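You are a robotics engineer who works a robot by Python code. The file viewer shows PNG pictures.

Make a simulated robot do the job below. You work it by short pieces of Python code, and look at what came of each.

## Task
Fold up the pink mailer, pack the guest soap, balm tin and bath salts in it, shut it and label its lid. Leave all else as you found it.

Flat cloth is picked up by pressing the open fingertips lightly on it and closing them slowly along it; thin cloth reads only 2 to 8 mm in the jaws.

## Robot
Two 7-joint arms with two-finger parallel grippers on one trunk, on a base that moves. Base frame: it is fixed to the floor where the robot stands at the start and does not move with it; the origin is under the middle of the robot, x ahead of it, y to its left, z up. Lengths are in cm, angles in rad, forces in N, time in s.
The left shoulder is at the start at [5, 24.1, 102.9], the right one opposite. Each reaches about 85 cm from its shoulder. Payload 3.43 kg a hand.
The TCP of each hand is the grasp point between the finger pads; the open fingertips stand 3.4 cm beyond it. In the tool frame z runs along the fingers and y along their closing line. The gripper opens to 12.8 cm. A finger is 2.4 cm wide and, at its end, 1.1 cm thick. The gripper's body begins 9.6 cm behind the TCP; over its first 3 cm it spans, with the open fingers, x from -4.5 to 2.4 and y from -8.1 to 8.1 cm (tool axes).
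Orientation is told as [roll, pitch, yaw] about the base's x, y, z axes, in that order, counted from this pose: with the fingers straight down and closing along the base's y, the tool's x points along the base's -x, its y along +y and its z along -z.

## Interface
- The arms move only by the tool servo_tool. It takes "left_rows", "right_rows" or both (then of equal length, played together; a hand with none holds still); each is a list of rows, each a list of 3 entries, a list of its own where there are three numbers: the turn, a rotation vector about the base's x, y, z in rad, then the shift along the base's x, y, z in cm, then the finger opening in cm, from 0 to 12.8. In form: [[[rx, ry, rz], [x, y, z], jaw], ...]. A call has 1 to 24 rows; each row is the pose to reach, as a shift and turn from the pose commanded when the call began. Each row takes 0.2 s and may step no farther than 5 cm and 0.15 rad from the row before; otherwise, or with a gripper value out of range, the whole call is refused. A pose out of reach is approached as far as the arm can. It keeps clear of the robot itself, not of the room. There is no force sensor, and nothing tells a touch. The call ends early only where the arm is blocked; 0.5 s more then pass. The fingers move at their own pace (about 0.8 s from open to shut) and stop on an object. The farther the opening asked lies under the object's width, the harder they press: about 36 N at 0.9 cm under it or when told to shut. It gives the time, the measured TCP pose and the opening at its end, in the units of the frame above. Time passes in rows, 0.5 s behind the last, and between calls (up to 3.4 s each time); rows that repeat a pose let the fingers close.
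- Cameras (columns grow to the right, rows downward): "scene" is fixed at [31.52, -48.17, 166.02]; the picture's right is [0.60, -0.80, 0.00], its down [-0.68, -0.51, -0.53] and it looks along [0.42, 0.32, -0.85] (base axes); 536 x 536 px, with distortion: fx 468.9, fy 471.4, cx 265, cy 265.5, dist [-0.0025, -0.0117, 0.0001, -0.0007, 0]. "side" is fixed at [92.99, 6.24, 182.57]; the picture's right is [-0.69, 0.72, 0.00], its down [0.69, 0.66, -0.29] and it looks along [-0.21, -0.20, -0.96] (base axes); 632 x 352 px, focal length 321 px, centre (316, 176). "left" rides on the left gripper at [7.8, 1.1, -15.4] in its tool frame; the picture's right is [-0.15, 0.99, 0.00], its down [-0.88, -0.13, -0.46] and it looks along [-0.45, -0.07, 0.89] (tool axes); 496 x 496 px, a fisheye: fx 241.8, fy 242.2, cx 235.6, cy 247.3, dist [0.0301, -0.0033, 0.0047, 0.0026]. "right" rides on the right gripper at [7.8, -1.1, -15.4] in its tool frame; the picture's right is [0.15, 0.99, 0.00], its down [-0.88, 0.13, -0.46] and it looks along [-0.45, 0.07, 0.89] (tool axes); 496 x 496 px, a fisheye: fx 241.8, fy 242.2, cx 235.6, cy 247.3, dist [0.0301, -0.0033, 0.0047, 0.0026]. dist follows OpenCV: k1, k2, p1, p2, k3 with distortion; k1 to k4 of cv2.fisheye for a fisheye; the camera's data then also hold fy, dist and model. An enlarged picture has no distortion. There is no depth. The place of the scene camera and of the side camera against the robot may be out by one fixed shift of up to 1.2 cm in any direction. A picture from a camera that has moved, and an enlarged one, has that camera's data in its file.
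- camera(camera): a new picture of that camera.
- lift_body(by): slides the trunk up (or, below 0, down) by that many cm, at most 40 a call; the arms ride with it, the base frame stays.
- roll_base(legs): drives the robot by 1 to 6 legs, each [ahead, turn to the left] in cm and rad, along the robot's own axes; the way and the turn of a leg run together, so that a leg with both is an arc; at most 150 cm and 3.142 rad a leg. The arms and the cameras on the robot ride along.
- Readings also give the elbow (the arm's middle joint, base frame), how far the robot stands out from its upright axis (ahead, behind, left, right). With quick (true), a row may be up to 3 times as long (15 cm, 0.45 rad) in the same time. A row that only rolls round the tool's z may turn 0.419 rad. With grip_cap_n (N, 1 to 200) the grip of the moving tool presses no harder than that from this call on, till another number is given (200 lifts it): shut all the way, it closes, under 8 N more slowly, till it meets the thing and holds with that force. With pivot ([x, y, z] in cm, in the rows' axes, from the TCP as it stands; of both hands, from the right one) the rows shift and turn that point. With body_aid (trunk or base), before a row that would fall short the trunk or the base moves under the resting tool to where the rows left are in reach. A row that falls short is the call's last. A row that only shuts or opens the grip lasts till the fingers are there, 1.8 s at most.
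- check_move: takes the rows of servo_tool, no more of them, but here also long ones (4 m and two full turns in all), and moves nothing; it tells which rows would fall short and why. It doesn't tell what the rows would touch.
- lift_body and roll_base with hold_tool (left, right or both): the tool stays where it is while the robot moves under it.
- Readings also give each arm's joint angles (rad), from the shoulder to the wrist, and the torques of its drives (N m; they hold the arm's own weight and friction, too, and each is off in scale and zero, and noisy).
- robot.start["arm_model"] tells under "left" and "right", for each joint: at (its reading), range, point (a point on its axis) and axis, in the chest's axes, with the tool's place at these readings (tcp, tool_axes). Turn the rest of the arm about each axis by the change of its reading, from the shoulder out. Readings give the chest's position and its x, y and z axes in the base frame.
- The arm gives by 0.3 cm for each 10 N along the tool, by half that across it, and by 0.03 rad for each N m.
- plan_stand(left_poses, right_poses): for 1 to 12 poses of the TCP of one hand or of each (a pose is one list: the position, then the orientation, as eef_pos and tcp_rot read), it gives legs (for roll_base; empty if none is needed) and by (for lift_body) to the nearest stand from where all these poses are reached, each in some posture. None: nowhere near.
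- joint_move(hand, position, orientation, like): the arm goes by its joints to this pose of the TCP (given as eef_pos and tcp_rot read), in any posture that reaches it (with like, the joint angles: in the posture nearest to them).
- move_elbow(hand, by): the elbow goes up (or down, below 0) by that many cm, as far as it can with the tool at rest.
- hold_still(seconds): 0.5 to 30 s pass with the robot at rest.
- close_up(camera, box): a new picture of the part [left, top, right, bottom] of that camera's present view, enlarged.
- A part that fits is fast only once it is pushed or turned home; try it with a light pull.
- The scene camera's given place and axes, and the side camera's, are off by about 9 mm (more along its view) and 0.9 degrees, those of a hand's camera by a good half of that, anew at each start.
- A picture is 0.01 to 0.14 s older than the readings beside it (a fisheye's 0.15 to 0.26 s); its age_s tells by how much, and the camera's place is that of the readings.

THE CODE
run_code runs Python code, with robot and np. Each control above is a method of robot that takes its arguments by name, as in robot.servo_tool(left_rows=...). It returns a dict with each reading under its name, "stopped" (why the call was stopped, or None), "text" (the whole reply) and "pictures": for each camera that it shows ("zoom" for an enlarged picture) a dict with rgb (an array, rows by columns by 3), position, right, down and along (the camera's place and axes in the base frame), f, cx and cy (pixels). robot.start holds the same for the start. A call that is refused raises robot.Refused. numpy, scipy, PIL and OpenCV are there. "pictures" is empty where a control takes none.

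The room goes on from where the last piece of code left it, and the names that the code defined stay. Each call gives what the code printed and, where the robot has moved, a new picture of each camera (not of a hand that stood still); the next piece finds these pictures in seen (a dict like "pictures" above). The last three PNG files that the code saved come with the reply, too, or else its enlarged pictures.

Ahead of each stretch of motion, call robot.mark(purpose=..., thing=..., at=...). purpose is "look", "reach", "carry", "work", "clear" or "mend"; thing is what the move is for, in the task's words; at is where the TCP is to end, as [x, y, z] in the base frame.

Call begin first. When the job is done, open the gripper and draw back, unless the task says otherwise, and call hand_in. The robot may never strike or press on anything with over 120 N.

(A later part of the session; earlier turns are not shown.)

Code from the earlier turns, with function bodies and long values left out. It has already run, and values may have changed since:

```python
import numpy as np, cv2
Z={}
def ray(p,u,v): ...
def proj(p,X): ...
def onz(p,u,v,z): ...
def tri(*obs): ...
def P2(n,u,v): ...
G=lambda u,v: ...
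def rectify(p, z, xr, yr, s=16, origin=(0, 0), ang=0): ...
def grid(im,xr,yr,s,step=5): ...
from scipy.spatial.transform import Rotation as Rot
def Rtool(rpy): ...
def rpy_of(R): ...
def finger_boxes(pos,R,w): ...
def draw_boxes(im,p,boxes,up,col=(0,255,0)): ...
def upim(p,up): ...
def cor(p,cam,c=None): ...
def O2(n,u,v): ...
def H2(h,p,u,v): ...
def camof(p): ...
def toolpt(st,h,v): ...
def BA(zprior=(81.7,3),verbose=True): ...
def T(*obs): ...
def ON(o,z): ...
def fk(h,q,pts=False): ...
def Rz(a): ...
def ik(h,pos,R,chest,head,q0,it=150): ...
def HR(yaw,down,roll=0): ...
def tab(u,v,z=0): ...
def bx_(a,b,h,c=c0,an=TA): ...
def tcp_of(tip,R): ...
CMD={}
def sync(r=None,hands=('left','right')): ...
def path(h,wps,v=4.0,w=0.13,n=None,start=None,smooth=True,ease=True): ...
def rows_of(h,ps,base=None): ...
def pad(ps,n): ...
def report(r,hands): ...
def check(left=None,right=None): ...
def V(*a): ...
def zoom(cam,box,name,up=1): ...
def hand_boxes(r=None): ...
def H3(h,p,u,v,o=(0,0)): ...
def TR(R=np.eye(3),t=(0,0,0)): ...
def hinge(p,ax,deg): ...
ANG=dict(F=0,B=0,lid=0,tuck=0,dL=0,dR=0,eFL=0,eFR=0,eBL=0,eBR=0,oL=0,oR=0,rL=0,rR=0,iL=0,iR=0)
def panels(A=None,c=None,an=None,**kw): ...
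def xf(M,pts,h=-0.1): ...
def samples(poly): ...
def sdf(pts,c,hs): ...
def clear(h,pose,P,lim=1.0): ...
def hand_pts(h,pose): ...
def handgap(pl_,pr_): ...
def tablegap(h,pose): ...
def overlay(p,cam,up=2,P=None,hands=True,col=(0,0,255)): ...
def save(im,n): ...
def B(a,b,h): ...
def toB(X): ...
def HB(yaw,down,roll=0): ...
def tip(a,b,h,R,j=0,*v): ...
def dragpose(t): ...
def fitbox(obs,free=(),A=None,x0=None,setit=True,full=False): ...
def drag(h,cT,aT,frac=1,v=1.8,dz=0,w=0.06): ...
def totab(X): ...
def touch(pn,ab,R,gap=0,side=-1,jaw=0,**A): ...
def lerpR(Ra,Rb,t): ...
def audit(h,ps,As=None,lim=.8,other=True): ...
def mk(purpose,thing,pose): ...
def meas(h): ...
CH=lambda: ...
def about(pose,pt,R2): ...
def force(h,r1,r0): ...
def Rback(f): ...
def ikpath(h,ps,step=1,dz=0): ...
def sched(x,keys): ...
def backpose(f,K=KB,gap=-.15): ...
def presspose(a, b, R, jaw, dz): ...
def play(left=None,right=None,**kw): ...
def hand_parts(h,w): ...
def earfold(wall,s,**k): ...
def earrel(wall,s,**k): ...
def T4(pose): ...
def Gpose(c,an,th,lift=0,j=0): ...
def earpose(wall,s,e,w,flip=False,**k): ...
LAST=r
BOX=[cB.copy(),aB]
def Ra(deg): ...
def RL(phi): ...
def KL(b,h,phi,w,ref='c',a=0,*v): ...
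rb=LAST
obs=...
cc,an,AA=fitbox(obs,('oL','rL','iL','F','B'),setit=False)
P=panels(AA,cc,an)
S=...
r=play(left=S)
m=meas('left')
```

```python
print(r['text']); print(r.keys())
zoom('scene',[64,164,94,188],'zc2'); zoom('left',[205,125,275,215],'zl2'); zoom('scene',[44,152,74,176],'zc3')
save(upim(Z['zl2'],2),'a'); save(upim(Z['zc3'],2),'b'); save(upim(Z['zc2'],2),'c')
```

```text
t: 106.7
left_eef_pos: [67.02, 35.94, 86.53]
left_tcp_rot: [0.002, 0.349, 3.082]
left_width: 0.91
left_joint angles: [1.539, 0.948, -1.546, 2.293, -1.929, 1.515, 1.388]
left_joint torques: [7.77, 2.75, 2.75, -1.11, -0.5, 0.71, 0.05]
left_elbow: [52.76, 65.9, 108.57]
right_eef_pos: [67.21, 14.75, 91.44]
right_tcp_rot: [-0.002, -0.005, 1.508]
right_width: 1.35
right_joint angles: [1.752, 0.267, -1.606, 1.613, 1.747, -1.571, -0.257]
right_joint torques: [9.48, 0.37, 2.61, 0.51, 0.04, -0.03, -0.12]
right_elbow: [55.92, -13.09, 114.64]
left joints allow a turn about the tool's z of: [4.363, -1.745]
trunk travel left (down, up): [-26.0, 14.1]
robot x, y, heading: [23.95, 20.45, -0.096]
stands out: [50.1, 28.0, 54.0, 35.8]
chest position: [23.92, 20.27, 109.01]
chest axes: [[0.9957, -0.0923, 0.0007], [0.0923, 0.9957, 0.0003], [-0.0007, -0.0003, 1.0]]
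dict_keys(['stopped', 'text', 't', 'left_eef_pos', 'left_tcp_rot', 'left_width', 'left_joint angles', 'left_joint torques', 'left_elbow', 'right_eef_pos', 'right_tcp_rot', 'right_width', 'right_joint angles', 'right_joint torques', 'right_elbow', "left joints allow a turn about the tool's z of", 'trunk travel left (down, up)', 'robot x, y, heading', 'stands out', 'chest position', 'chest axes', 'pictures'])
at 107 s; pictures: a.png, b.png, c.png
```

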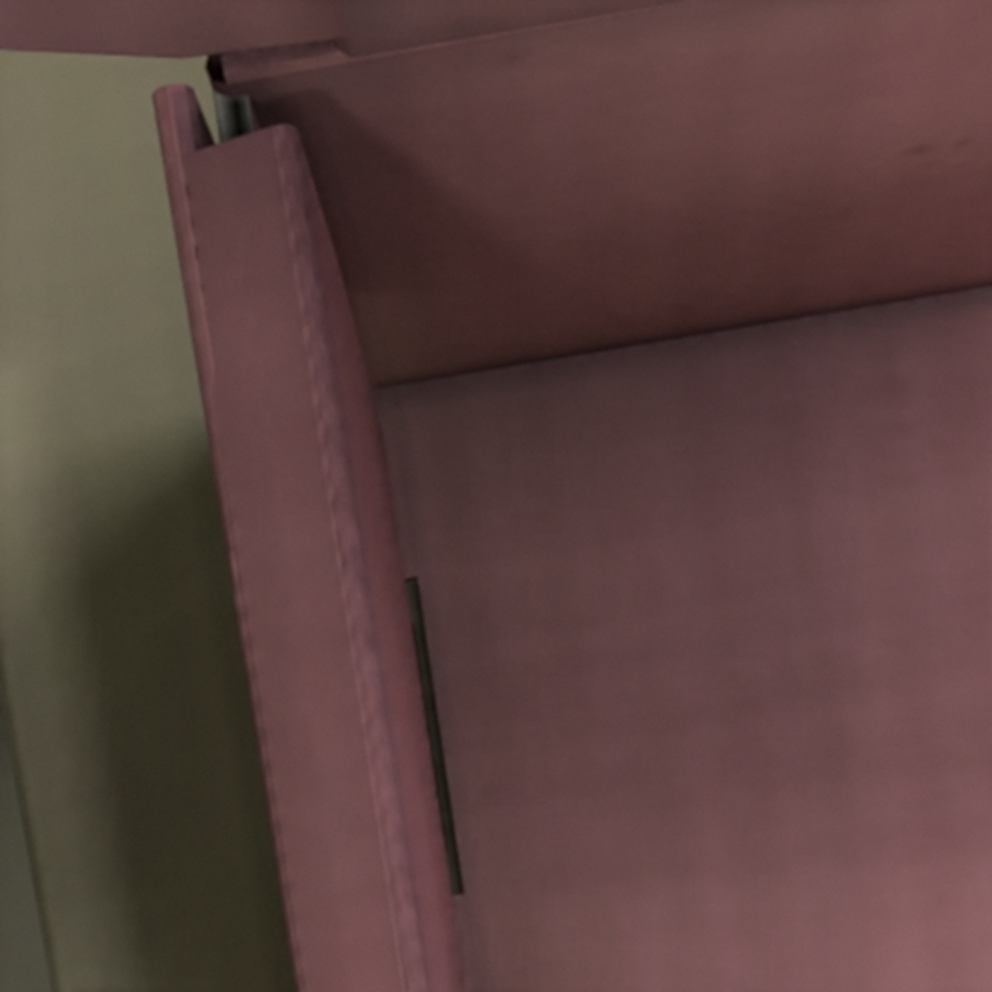

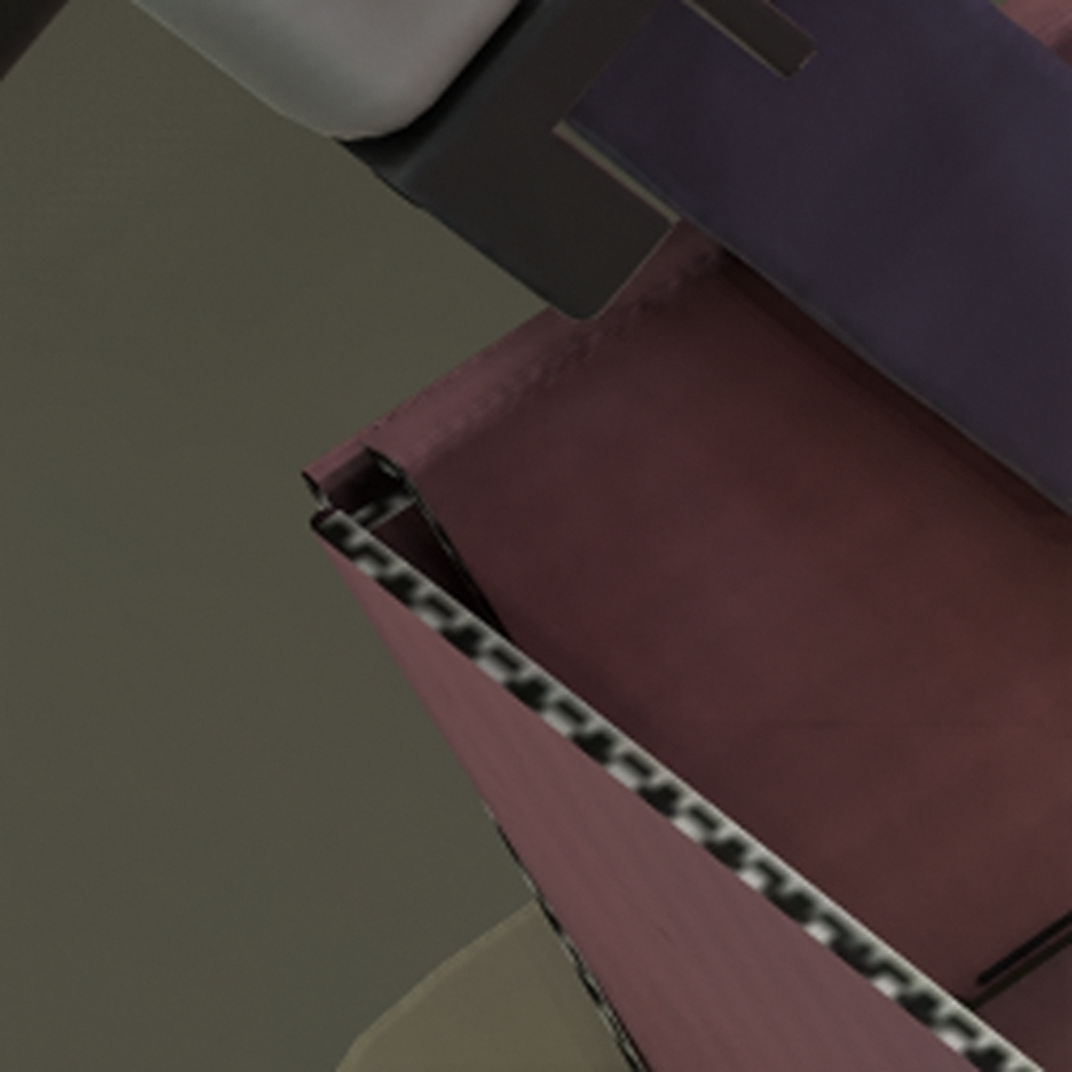

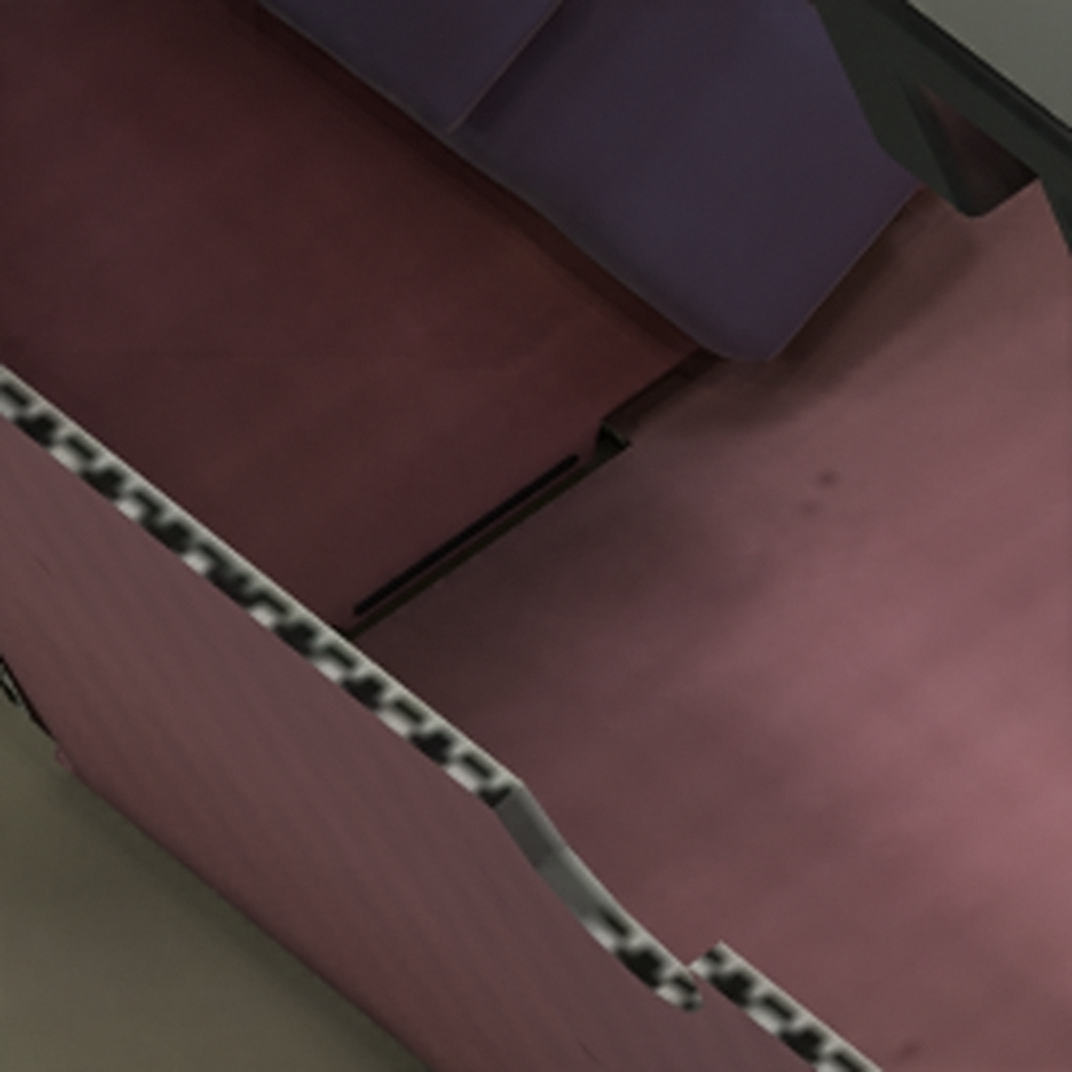

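```python
S=[KL(10.38,h,90,0.5,'c',-.3) for h in (0.55,0.2,-0.15,-0.4)]
mk('work','left inner wall of the mailer',S[-1]); rb=LAST
r=play(left=S)
print([k for k in r.keys() if k not in rb]); print(r['text'][-300:]); print('F',force('left',r,rb))
m=meas('left')
for s in (1,-1): print(s,toB(m[0]+m[1]@V(-1.0,s*m[2]/2,3.4)))
zoom('scene',[64,164,94,188],'zc2'); zoom('left',[205,125,275,215],'zl2'); zoom('scene',[44,152,74,176],'zc3')
save(upim(Z['zl2'],2),'a'); save(upim(Z['zc3'],2),'b'); save(upim(Z['zc2'],2),'c')
```

```text
t 107.7 rows 4
left tcp [67.11 35.86 86.4 ] dev [ 0.14 -0.14  0.98] rotdev [-0.1 -0.5  0.2] w 0.96 q [ 1.52  0.95 -1.55  2.29 -1.95  1.51  1.39] tq [ 1.17  0.87 -2.43 -1.36  0.51 -0.44  0.08]
right tcp [67.18 14.75 91.42] dev [ 0.03 -0.02  0.36] rotdev [ 0.3 -0.2 -0.1] w 1.33 q [ 1.75  0.27 -1.61  1.61  1.74 -1.57 -0.26] tq [10.1   0.33  3.15  0.88  0.62 -0.28 -0.11]
[]
 a turn about the tool's z of: [4.538, -1.92]
trunk travel left (down, up): [-26.0, 14.1]
robot x, y, heading: [23.95, 20.46, -0.096]
stands out: [50.1, 28.0, 54.0, 35.8]
chest position: [23.75, 20.23, 109.02]
chest axes: [[0.9958, -0.0921, 0.0023], [0.0921, 0.9958, 0.0006], [-0.0024, -0.0004, 1.0]]
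F [  3.85  -5.27 -20.2 ]
1 [-1.05  9.77  0.58]
-1 [-1.06 10.73  0.58]
at 108 s; pictures: scene, side, a.png, b.png, c.png
```

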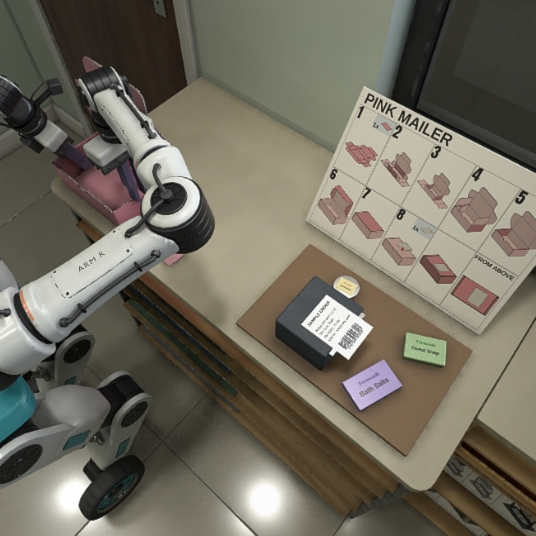

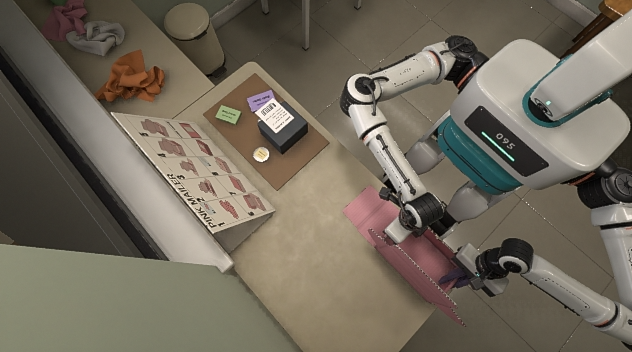

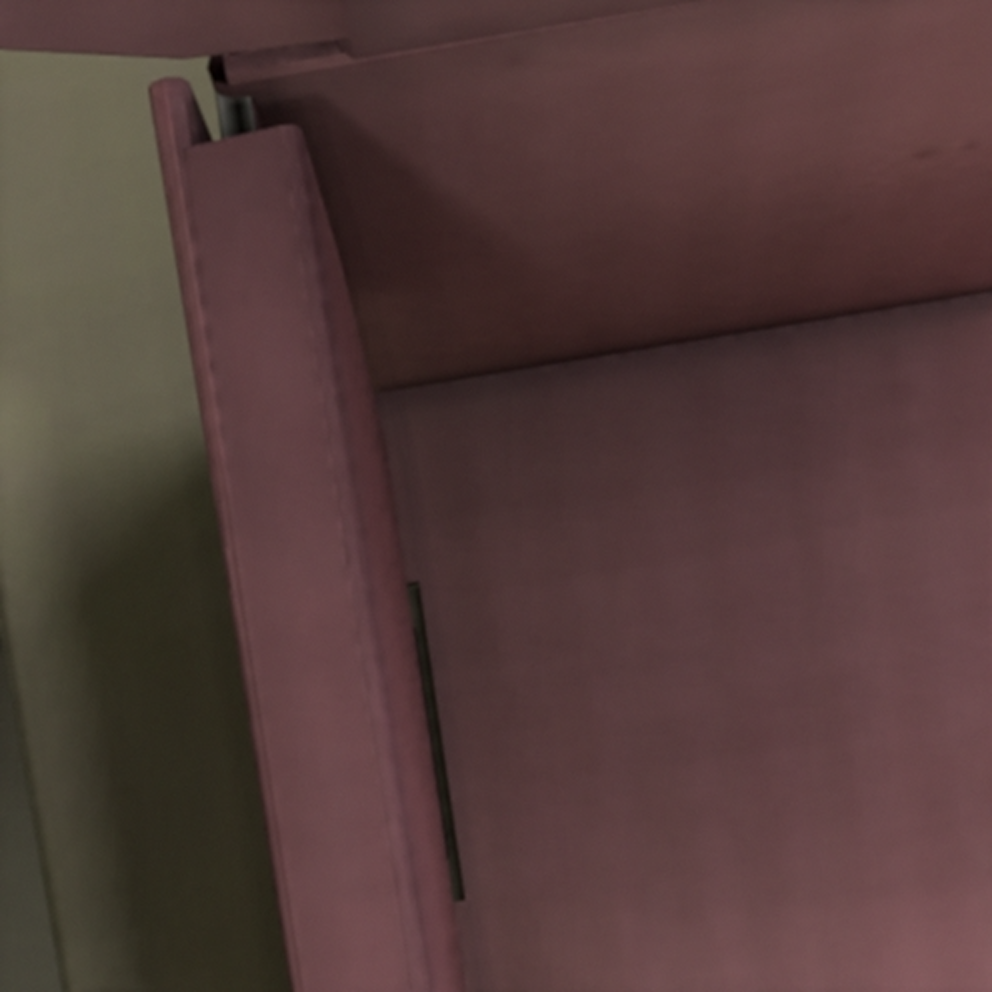

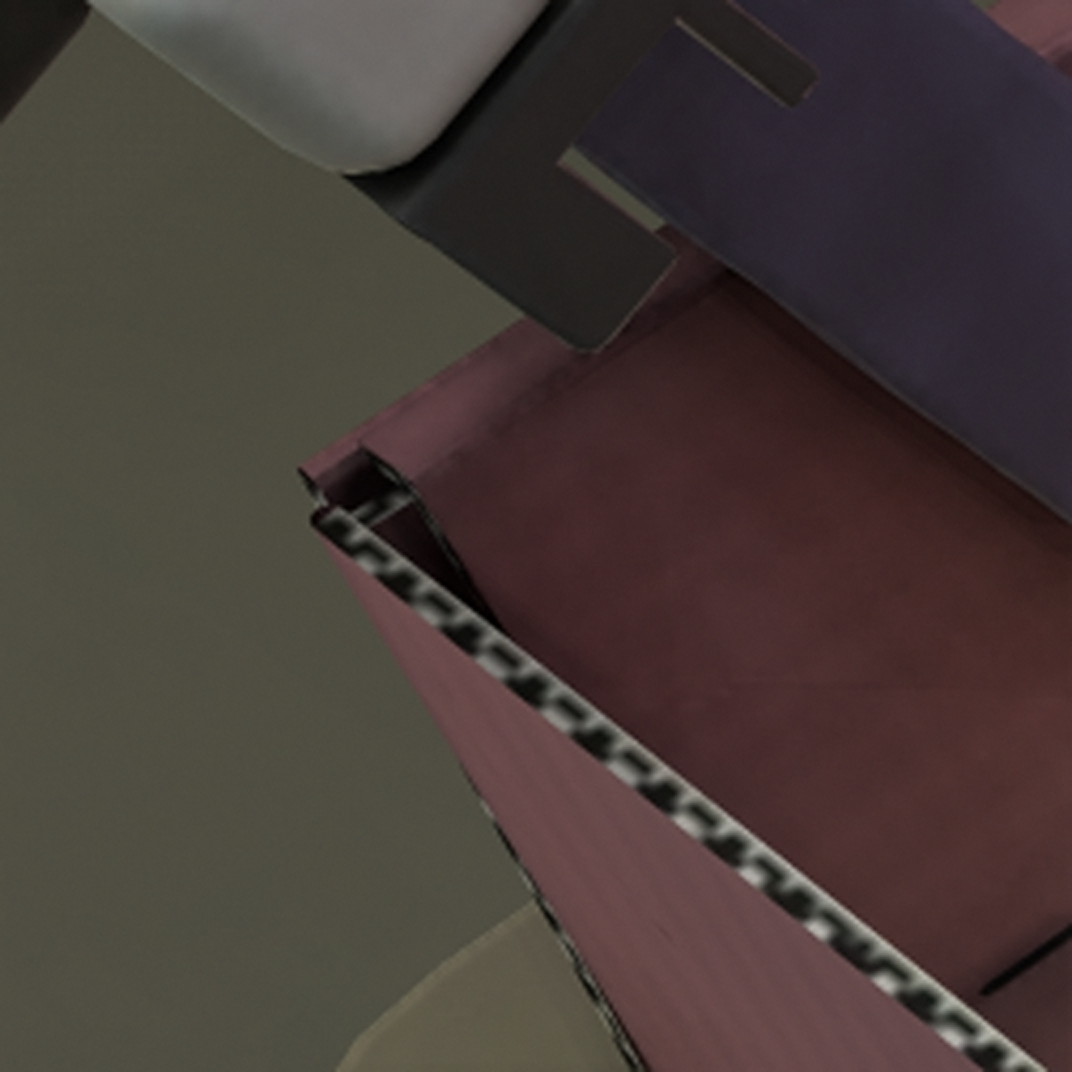

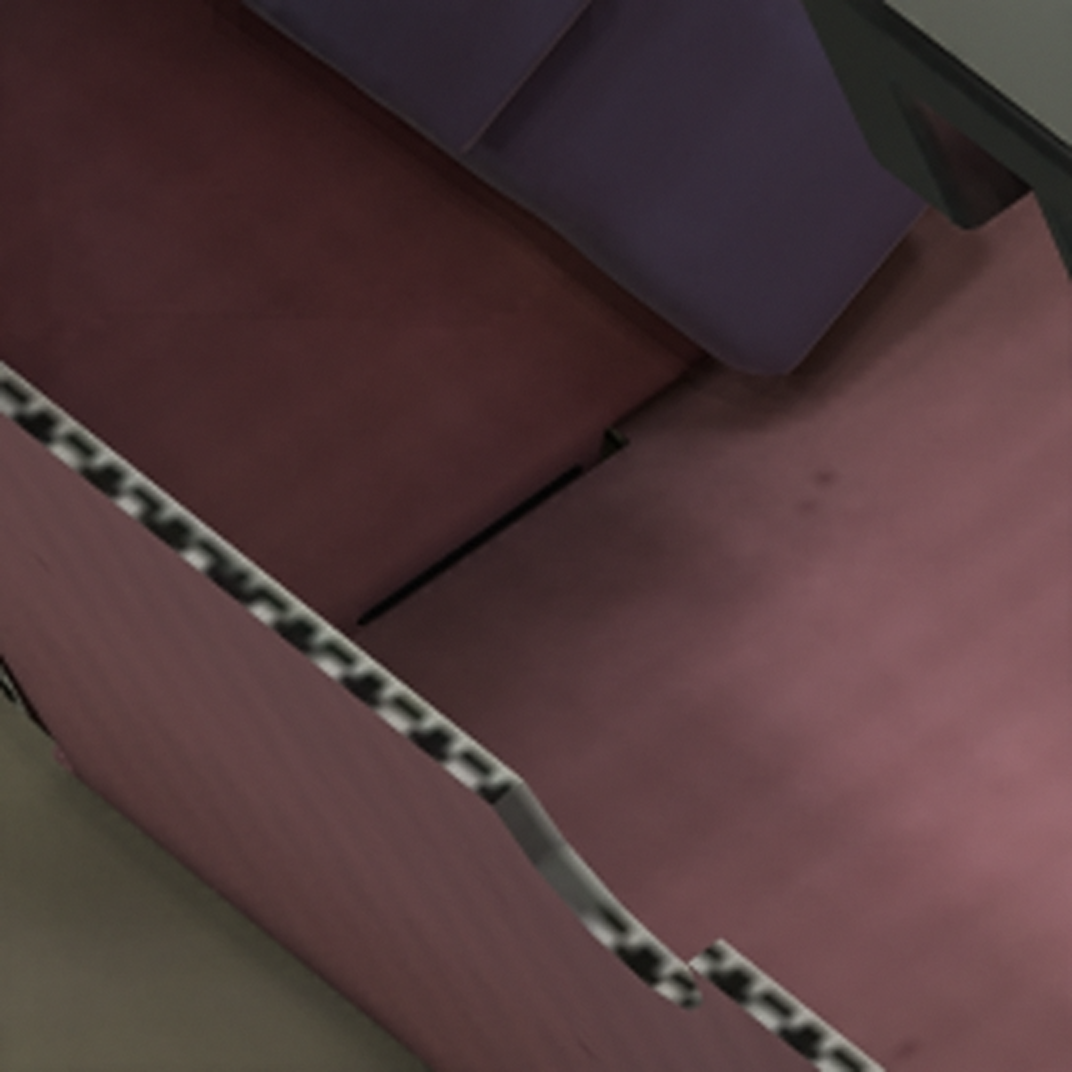

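```python
pl=robot.camera(camera='left')['pictures']['left']
zoom('left',[190,100,490,400],'zl'); zoom('right',[130,40,360,270],'zr'); zoom('side',[330,170,510,330],'zs')
ANG.update(oL=90,rL=90,iL=90,F=89,B=88.5,eFL=90,eBL=90,eFR=87,eBR=86); BOX[0]=V(67.6,25.33,82.28); BOX[1]=np.radians(-3.1)
save(overlay(Z['zl'],'left',2),'a'); save(overlay(Z['zr'],'right',2),'b'); save(overlay(Z['zs'],'side',2),'c')
print(robot.start['arm_model']['right'])
```

```text
{'at': [1.71252, 1.23203, -1.24774, 1.74934, 1.70798, -2.00992, 0.55554], 'range': [[-1.15192, 2.96706], [-0.40143, 2.56563], [-2.56563, 2.56563], [0.03491, 2.51327], [-2.86234, 2.86234], [-2.00713, 2.00713], [-3.00197, 3.00197]], 'point': [[5.0, -17.67, 0.0], [5.0, -24.11, 0.0], [8.06, -32.89, 0.44], [16.88, -52.72, 2.34], [25.2, -49.88, 6.67], [40.89, -40.14, 15.34], [40.89, -40.14, 9.84]], 'axis': [[0.0, -1.0, 0.0], [0.1413, 0.0, -0.99], [0.3289, -0.9432, 0.0469], [-0.4303, -0.1055, 0.8965], [0.7688, 0.4776, 0.4252], [0.5274, -0.8496, 0.0008], [0.0004, -0.0007, -1.0]], 'slides': [False, False, False, False, False, False, False], 'tcp': [40.9, -40.15, -8.26], 'tool_axes': [[-1.0, 0.0, -0.0004], [0.0, 1.0, -0.0007], [0.0004, -0.0007, -1.0]]}
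at 108 s; pictures: a.png, b.png, c.png
```

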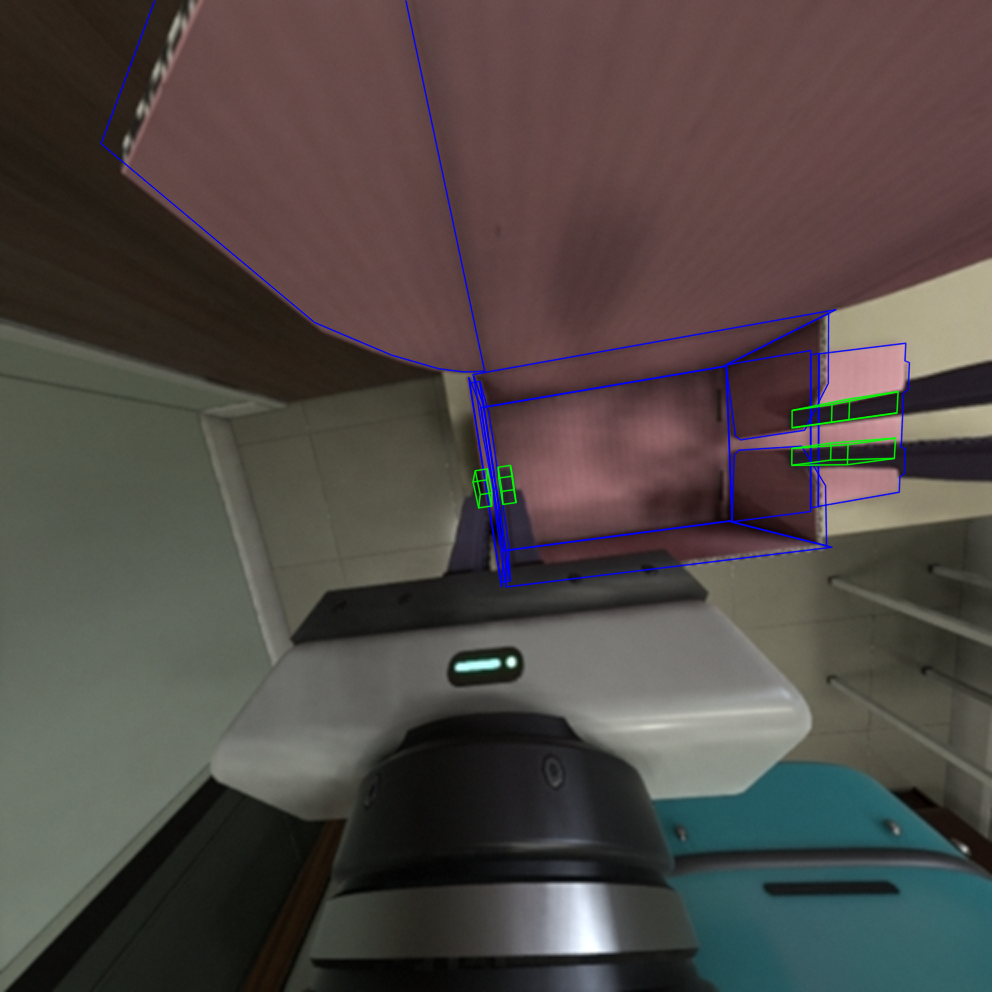

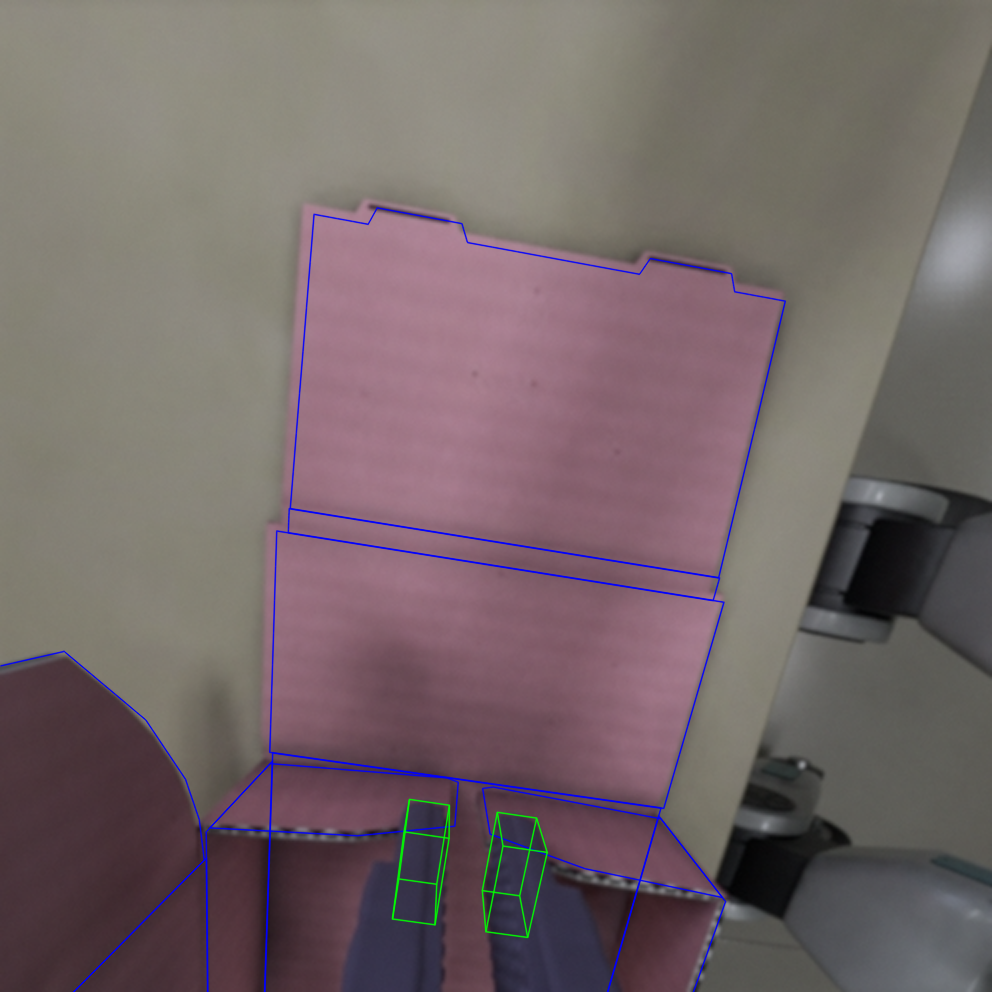

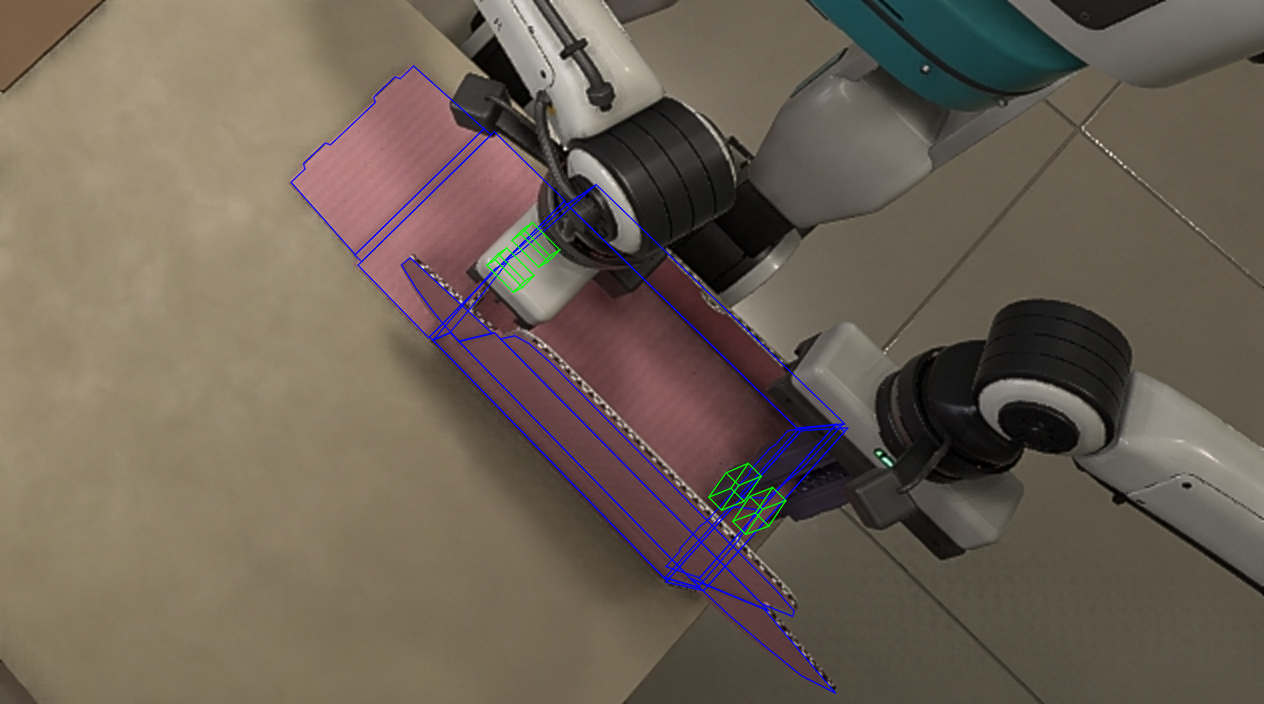

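```python
obs=[('iR',(6.3,-25.05),O2('zr',304,205)),('iR',(-6.3,-25.05),O2('zr',785,294)),('oR',(7,-17.65),O2('zr',268,520)),('oR',(-7,-17.65),O2('zr',723,596)),('iR',(6.3,-25.05),O2('zs',292,182)),('iR',(-6.3,-25.05),O2('zs',414,67)),
('oL',(7,17.65,-.1),O2('zl2',168,80)),('oL',(-7,17.65,-.1),O2('zc3',303,470)),('F',(-13.8,10.5,-.1),O2('zc3',316,520)),('B',(13.85,10.5,-.1),O2('zl2',217,70)),('B',(13.85,-10.5,-.1),O2('zr',200,826)),('F',(-13.8,-10.5,-.1),O2('zr',722,897))]
fitbox(obs,('F','B','oL'))
def frame(c,an): return TR(Rz(an),c)
def KR(b,h,phi,w,ref='c',a=0,tilt=20,roll=90,M=None):
    """right hand at the right wall; b is the distance to the right of the box centre"""
    M=frame(BOX[0],BOX[1]) if M is None else M
    f=np.radians(phi); z2=np.array([-np.cos(f),-np.sin(f)]); u=np.array([-np.sin(f),np.cos(f)])
    C=np.array([b,h])+{'c':0,'lo':w/2,'up':-w/2,'top':-w/2-1.1}[ref]*u-abs(np.sin(np.radians(tilt)))*z2
    R=M[:3,:3]@Rot.from_rotvec([-f,0,0]).as_matrix()@HR(90-tilt,0,roll)
    return (tcp_of(M[:3,:3]@V(a,-C[0],C[1])+M[:3,3],R),R,w)
C1=V(71.3,18.5,82.28); A1=np.radians(-5.0); M1=frame(C1,A1)
for roll in (90,-90):
  for tilt in (0,10,20,30):
    kw=dict(tilt=tilt,roll=roll)
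    r0=CMD['right']
    W=[(r0[0]+V(0,-1.5,3.5),r0[1],1.4),KR(21,7.5,55,0,**kw),KR(26.8,3.2,28,0,'top',**kw),KR(20.3,5.6,28,0,'top',M=M1,**kw),KR(11,4.6,32,6,'lo',M=M1,**kw),KR(11,4.6,60,5,'lo',M=M1,**kw),KR(11,1,90,2.9,'lo',M=M1,**kw)]
    ps=path('right',W)
    print(roll,tilt,'cam side a',(W[-1][1][:,0]@M1[:3,0]).round(2),len(ps)); ikpath('right',ps,3)
```

```text
box [67.69 25.26 82.28] yaw -3.06  {'F': np.float64(88.3), 'B': np.float64(88.9), 'oL': np.float64(89.1)} res [0.12 0.04 0.22 0.08 0.22 0.21 0.09 0.13 0.09 0.1  0.12 0.09]
90 0 cam side a -1.0 34
right ik err,margin [(0.0, 0.44), (0.0, 0.45), (0.0, 0.48), (0.0, 0.54), (0.0, 0.62), (0.0, 0.66), (0.0, 0.63), (0.0, 0.65), (0.0, 0.79), (0.0, 0.64), (0.0, 0.52), (0.0, 0.46)] last q [ 1.63  0.39 -1.61  1.57  1.63 -1.55  1.18] elbow [ 55. -17. 111.]
90 10 cam side a -0.98 34
right ik err,margin [(0.0, 0.44), (0.0, 0.47), (0.0, 0.53), (0.0, 0.62), (0.0, 0.59), (0.0, 0.48), (0.0, 0.62), (0.0, 0.6), (0.0, 0.61), (0.0, 0.58), (0.0, 0.59), (0.0, 0.5)] last q [ 1.63  0.44 -1.61  1.78  1.45 -1.5   1.33] elbow [ 54. -18. 111.]
90 20 cam side a -0.94 35
right ik err,margin [(0.0, 0.44), (0.0, 0.49), (0.0, 0.58), (0.0, 0.6), (0.0, 0.46), (0.0, 0.33), (0.0, 0.37), (0.0, 0.48), (0.0, 0.44), (0.0, 0.4), (0.0, 0.43), (0.0, 0.53)] last q [ 1.6   0.52 -1.58  1.97  1.25 -1.48  1.48] elbow [ 53. -20. 110.]
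90 30 cam side a -0.87 35
right ik err,margin [(0.0, 0.44), (0.0, 0.51), (0.0, 0.63), (0.0, 0.5), (0.0, 0.34), (0.0, 0.19), (0.0, 0.19), (0.0, 0.36), (0.0, 0.29), (0.0, 0.24), (0.0, 0.28), (0.0, 0.39)] last q [ 1.57  0.53 -1.61  2.12  1.02 -1.51  1.63] elbow [ 53. -21. 109.]
-90 0 cam side a 1.0 34
right ik err,margin [(0.0, 0.44), (0.0, 0.51), (0.0, 0.6), (0.0, 0.57), (0.0, 0.58), (0.0, 0.66), (0.0, 0.22), (0.0, 0.25), (0.0, 0.56), (0.0, 0.55), (0.0, 0.47), (0.0, 0.44)] last q [ 1.62  0.39 -1.59  1.57  1.61 -1.57 -1.96] elbow [ 55. -17. 110.]
-90 10 cam side a 0.98 33
right ik err,margin [(0.0, 0.44), (0.0, 0.51), (0.0, 0.57), (0.0, 0.46), (0.0, 0.43), (0.0, 0.48), (0.0, 0.1), (0.0, 0.41), (0.0, 0.59), (0.0, 0.59), (0.0, 0.51)] last q [ 1.51  0.56 -1.41  1.84  1.44 -1.5  -1.86] elbow [ 52. -21. 108.]
-90 20 cam side a 0.94 33
right ik err,margin [(0.0, 0.44), (0.0, 0.51), (0.0, 0.51), (0.0, 0.36), (0.0, 0.28), (0.0, 0.31), (0.0, 0.01), (0.0, 0.48), (0.0, 0.41), (0.0, 0.41), (0.0, 0.5)] last q [ 1.49  0.6  -1.43  2.02  1.24 -1.47 -1.71] elbow [ 52. -23. 107.]
-90 30 cam side a 0.87 33
right ik err,margin [(0.0, 0.44), (0.0, 0.51), (0.0, 0.46), (0.0, 0.27), (0.0, 0.14), (0.0, 0.15), (1.9, 0.0), (0.0, 0.35), (0.0, 0.25), (0.0, 0.26), (0.0, 0.34)] last q [ 1.46  0.62 -1.46  2.17  1.   -1.49 -1.56] elbow [ 51. -23. 106.]
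at 108 s; pictures: none, as the robot has not moved
```

```python
M0=frame(BOX[0],BOX[1]); kw=dict(tilt=10,roll=90)
cl=CMD['left']; mL=meas('left')
Ln=(cl[0]+V(0,0,1.15),cl[1],0.5)      # neutral grip pose
print(Ln[0],mL[0])
GL=np.linalg.inv(M0)@TR(Ln[1],Ln[0])
def Lof(c,an,lift=0,j=0.5):
    M=frame(c+V(0,0,lift),an)@GL; return (M[:3,3],M[:3,:3],j)
r0=CMD['right']
W=[(r0[0]+V(0,-0.6,2.6),r0[1],1.3,1.6),KR(18.5,8.0,66,0,**kw),KR(26.9,3.7,36,0,'top',**kw)]
W[1]=(W[1][0],lerpR(r0[1],W[2][1],.5),0)
pR=path('right',W,w=.14); n=len(pR); print(n)
pL=[(cl[0]+V(0,0,.6),cl[1],.5)]+[Ln]*(n-4)+[Lof(BOX[0],BOX[1],z) for z in (.6,1.7,3.0,4.1,4.7)]
pR=pad(pR,len(pL))
audit('right',pR,lim=2.0)
def armpts(h,ps,step=1,dz=0):
    q=np.array(LAST[h+'_joint angles']); ch,hd=CH(); ch=ch+V(0,0,dz)
    for i,p in enumerate(ps):
        q,e,P,mg=ik(h,p[0],p[1],ch,hd,q,it=40)
        if i%step==0 or i==len(ps)-1: print(i,'e %.1f mg %.2f'%(e,mg),'elbow',P[3].round(0),'wrist',P[5].round(0),'q',q.round(2))
armpts('right',pR,3)
check(right=pR)
```

```text
[66.97 36.   86.57] [67.11 35.86 86.4 ]
17
0 [  0.  -10.6   6.4] [(0.59, 'tip+', 'eFR'), (0.59, 'tip-', 'eBR'), (1.08, 'body', 'lid'), (1.1, 'body', 'dR')]  
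1 [  0.  -11.    7.9] [(1.17, 'body', 'tuck'), (1.29, 'body', 'lid'), (1.71, 'body', 'dR'), (1.91, 'tip-', 'eBR')]  
2 [ -0.1 -11.4   8. ] [(0.94, 'body', 'lid'), (1.03, 'body', 'tuck'), (1.44, 'body', 'dR')]  
3 [ -0.2 -12.1   8. ] [(1.77, 'body', 'dR')]  
4 [ -0.4 -13.    8. ] []  
5 [ -0.6 -14.2   8.1] []  
6 [ -0.8 -15.4   8.1] []  
7 [ -0.9 -16.7   8.2] []  
8 [ -1.  -17.9   8.2] []  
9 [ -0.9 -19.    8.2] []  
10 [ -0.9 -20.2   7.9] []  
11 [ -0.8 -21.5   7.4] []  
12 [ -0.7 -22.8   6.6] []  
13 [ -0.5 -24.1   5.7] []  
14 [ -0.3 -25.5   4.6] []  
15 [ -0.1 -27.    3.4] []  
16 [ -0.  -27.7   2.9] []  
17 [ -0.  -27.7   2.9] []  
18 [ -0.  -27.7   2.9] []  
0 e 0.0 mg 0.46 elbow [ 56. -13. 116.] wrist [ 67.  15. 116.] q [ 1.8   0.26 -1.64  1.6   1.79 -1.55 -0.27]
3 e 0.0 mg 0.48 elbow [ 54. -16. 115.] wrist [ 68.  10. 117.] q [ 1.79  0.38 -1.6   1.62  1.88 -1.53 -0.17]
6 e 0.0 mg 0.53 elbow [ 51. -23. 111.] wrist [ 69.   1. 116.] q [ 1.66  0.62 -1.47  1.7   1.93 -1.48  0.01]
9 e 0.0 mg 0.60 elbow [ 46. -28. 107.] wrist [ 68.  -8. 113.] q [ 1.47  0.85 -1.3   1.78  1.98 -1.41  0.17]
12 e 0.0 mg 0.68 elbow [ 40. -32. 103.] wrist [ 65. -16. 108.] q [ 1.17  1.06 -1.08  1.84  2.02 -1.28  0.29]
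15 e 0.0 mg 0.66 elbow [ 33. -33. 101.] wrist [ 61. -23. 102.] q [ 0.72  1.21 -0.77  1.85  2.1  -1.09  0.33]
18 e 0.0 mg 0.66 elbow [ 32. -32.  97.] wrist [ 60. -24. 101.] q [ 0.47  1.13 -0.47  1.85  2.   -1.16  0.39]
19 rows: every row is in reach
at 108 s; pictures: scene, side
```

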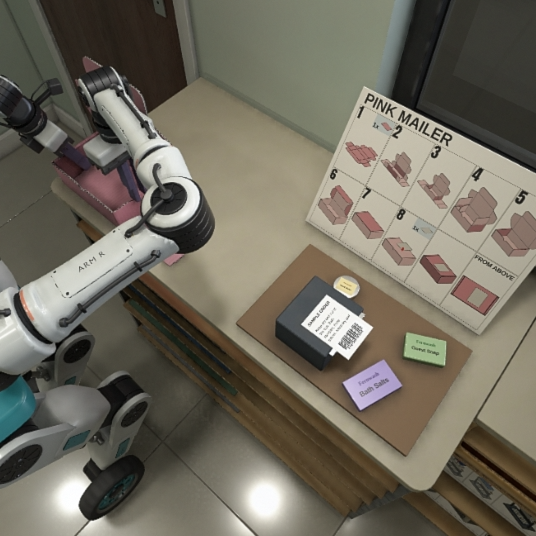

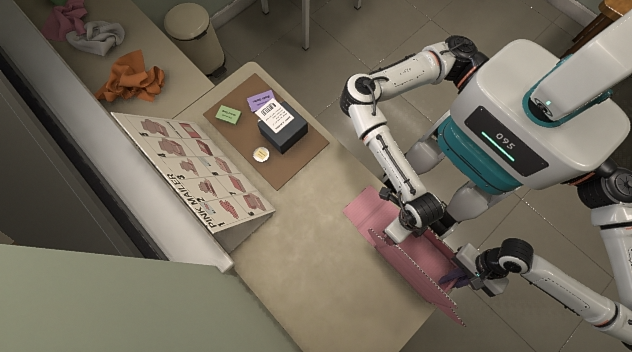

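```python
mk('reach','right side wall of the mailer',pR[-1])
r=play(left=pL,right=pR)
print([k for k in r.keys() if k not in rb])
mL=meas('left'); Mb=TR(mL[1],mL[0])@np.linalg.inv(GL); print(Mb[:3,3])
Pn=panels(c=Mb[:3,3],an=Mb[:3,:3])
zoom('right',[120,90,380,350],'zr'); zoom('scene',[30,90,230,290],'zc'); zoom('left',[205,125,275,215],'zl2')
save(overlay(Z['zr'],'right',2,P=Pn),'a'); save(overlay(Z['zc'],'scene',2,P=Pn),'b'); save(upim(Z['zl2'],2),'c')
```

```text
t 112.3 rows 19
left tcp [67.09 36.   91.3 ] dev [0.12 0.   0.03] rotdev [ 0.1 -0.   0.1] w 0.91 q [ 1.64  0.94 -1.48  2.28 -1.78  1.59  1.36] tq [ 8.48  0.22  3.97 -0.95 -0.4  -0.32  0.07]
right tcp [65.46 -5.29 87.1 ] dev [-0.02 -0.22 -0.06] rotdev [-0.  -0.   0.2] w 0.0 q [ 1.23  1.33 -1.44  1.85  2.35 -0.91  0.17] tq [ 8.03  2.62  5.41  1.84  0.83  0.13 -0.03]
["right joints allow a turn about the tool's z of"]
[67.84 25.27 86.99]
at 112 s; pictures: scene, right, left, side, a.png, b.png, c.png
```

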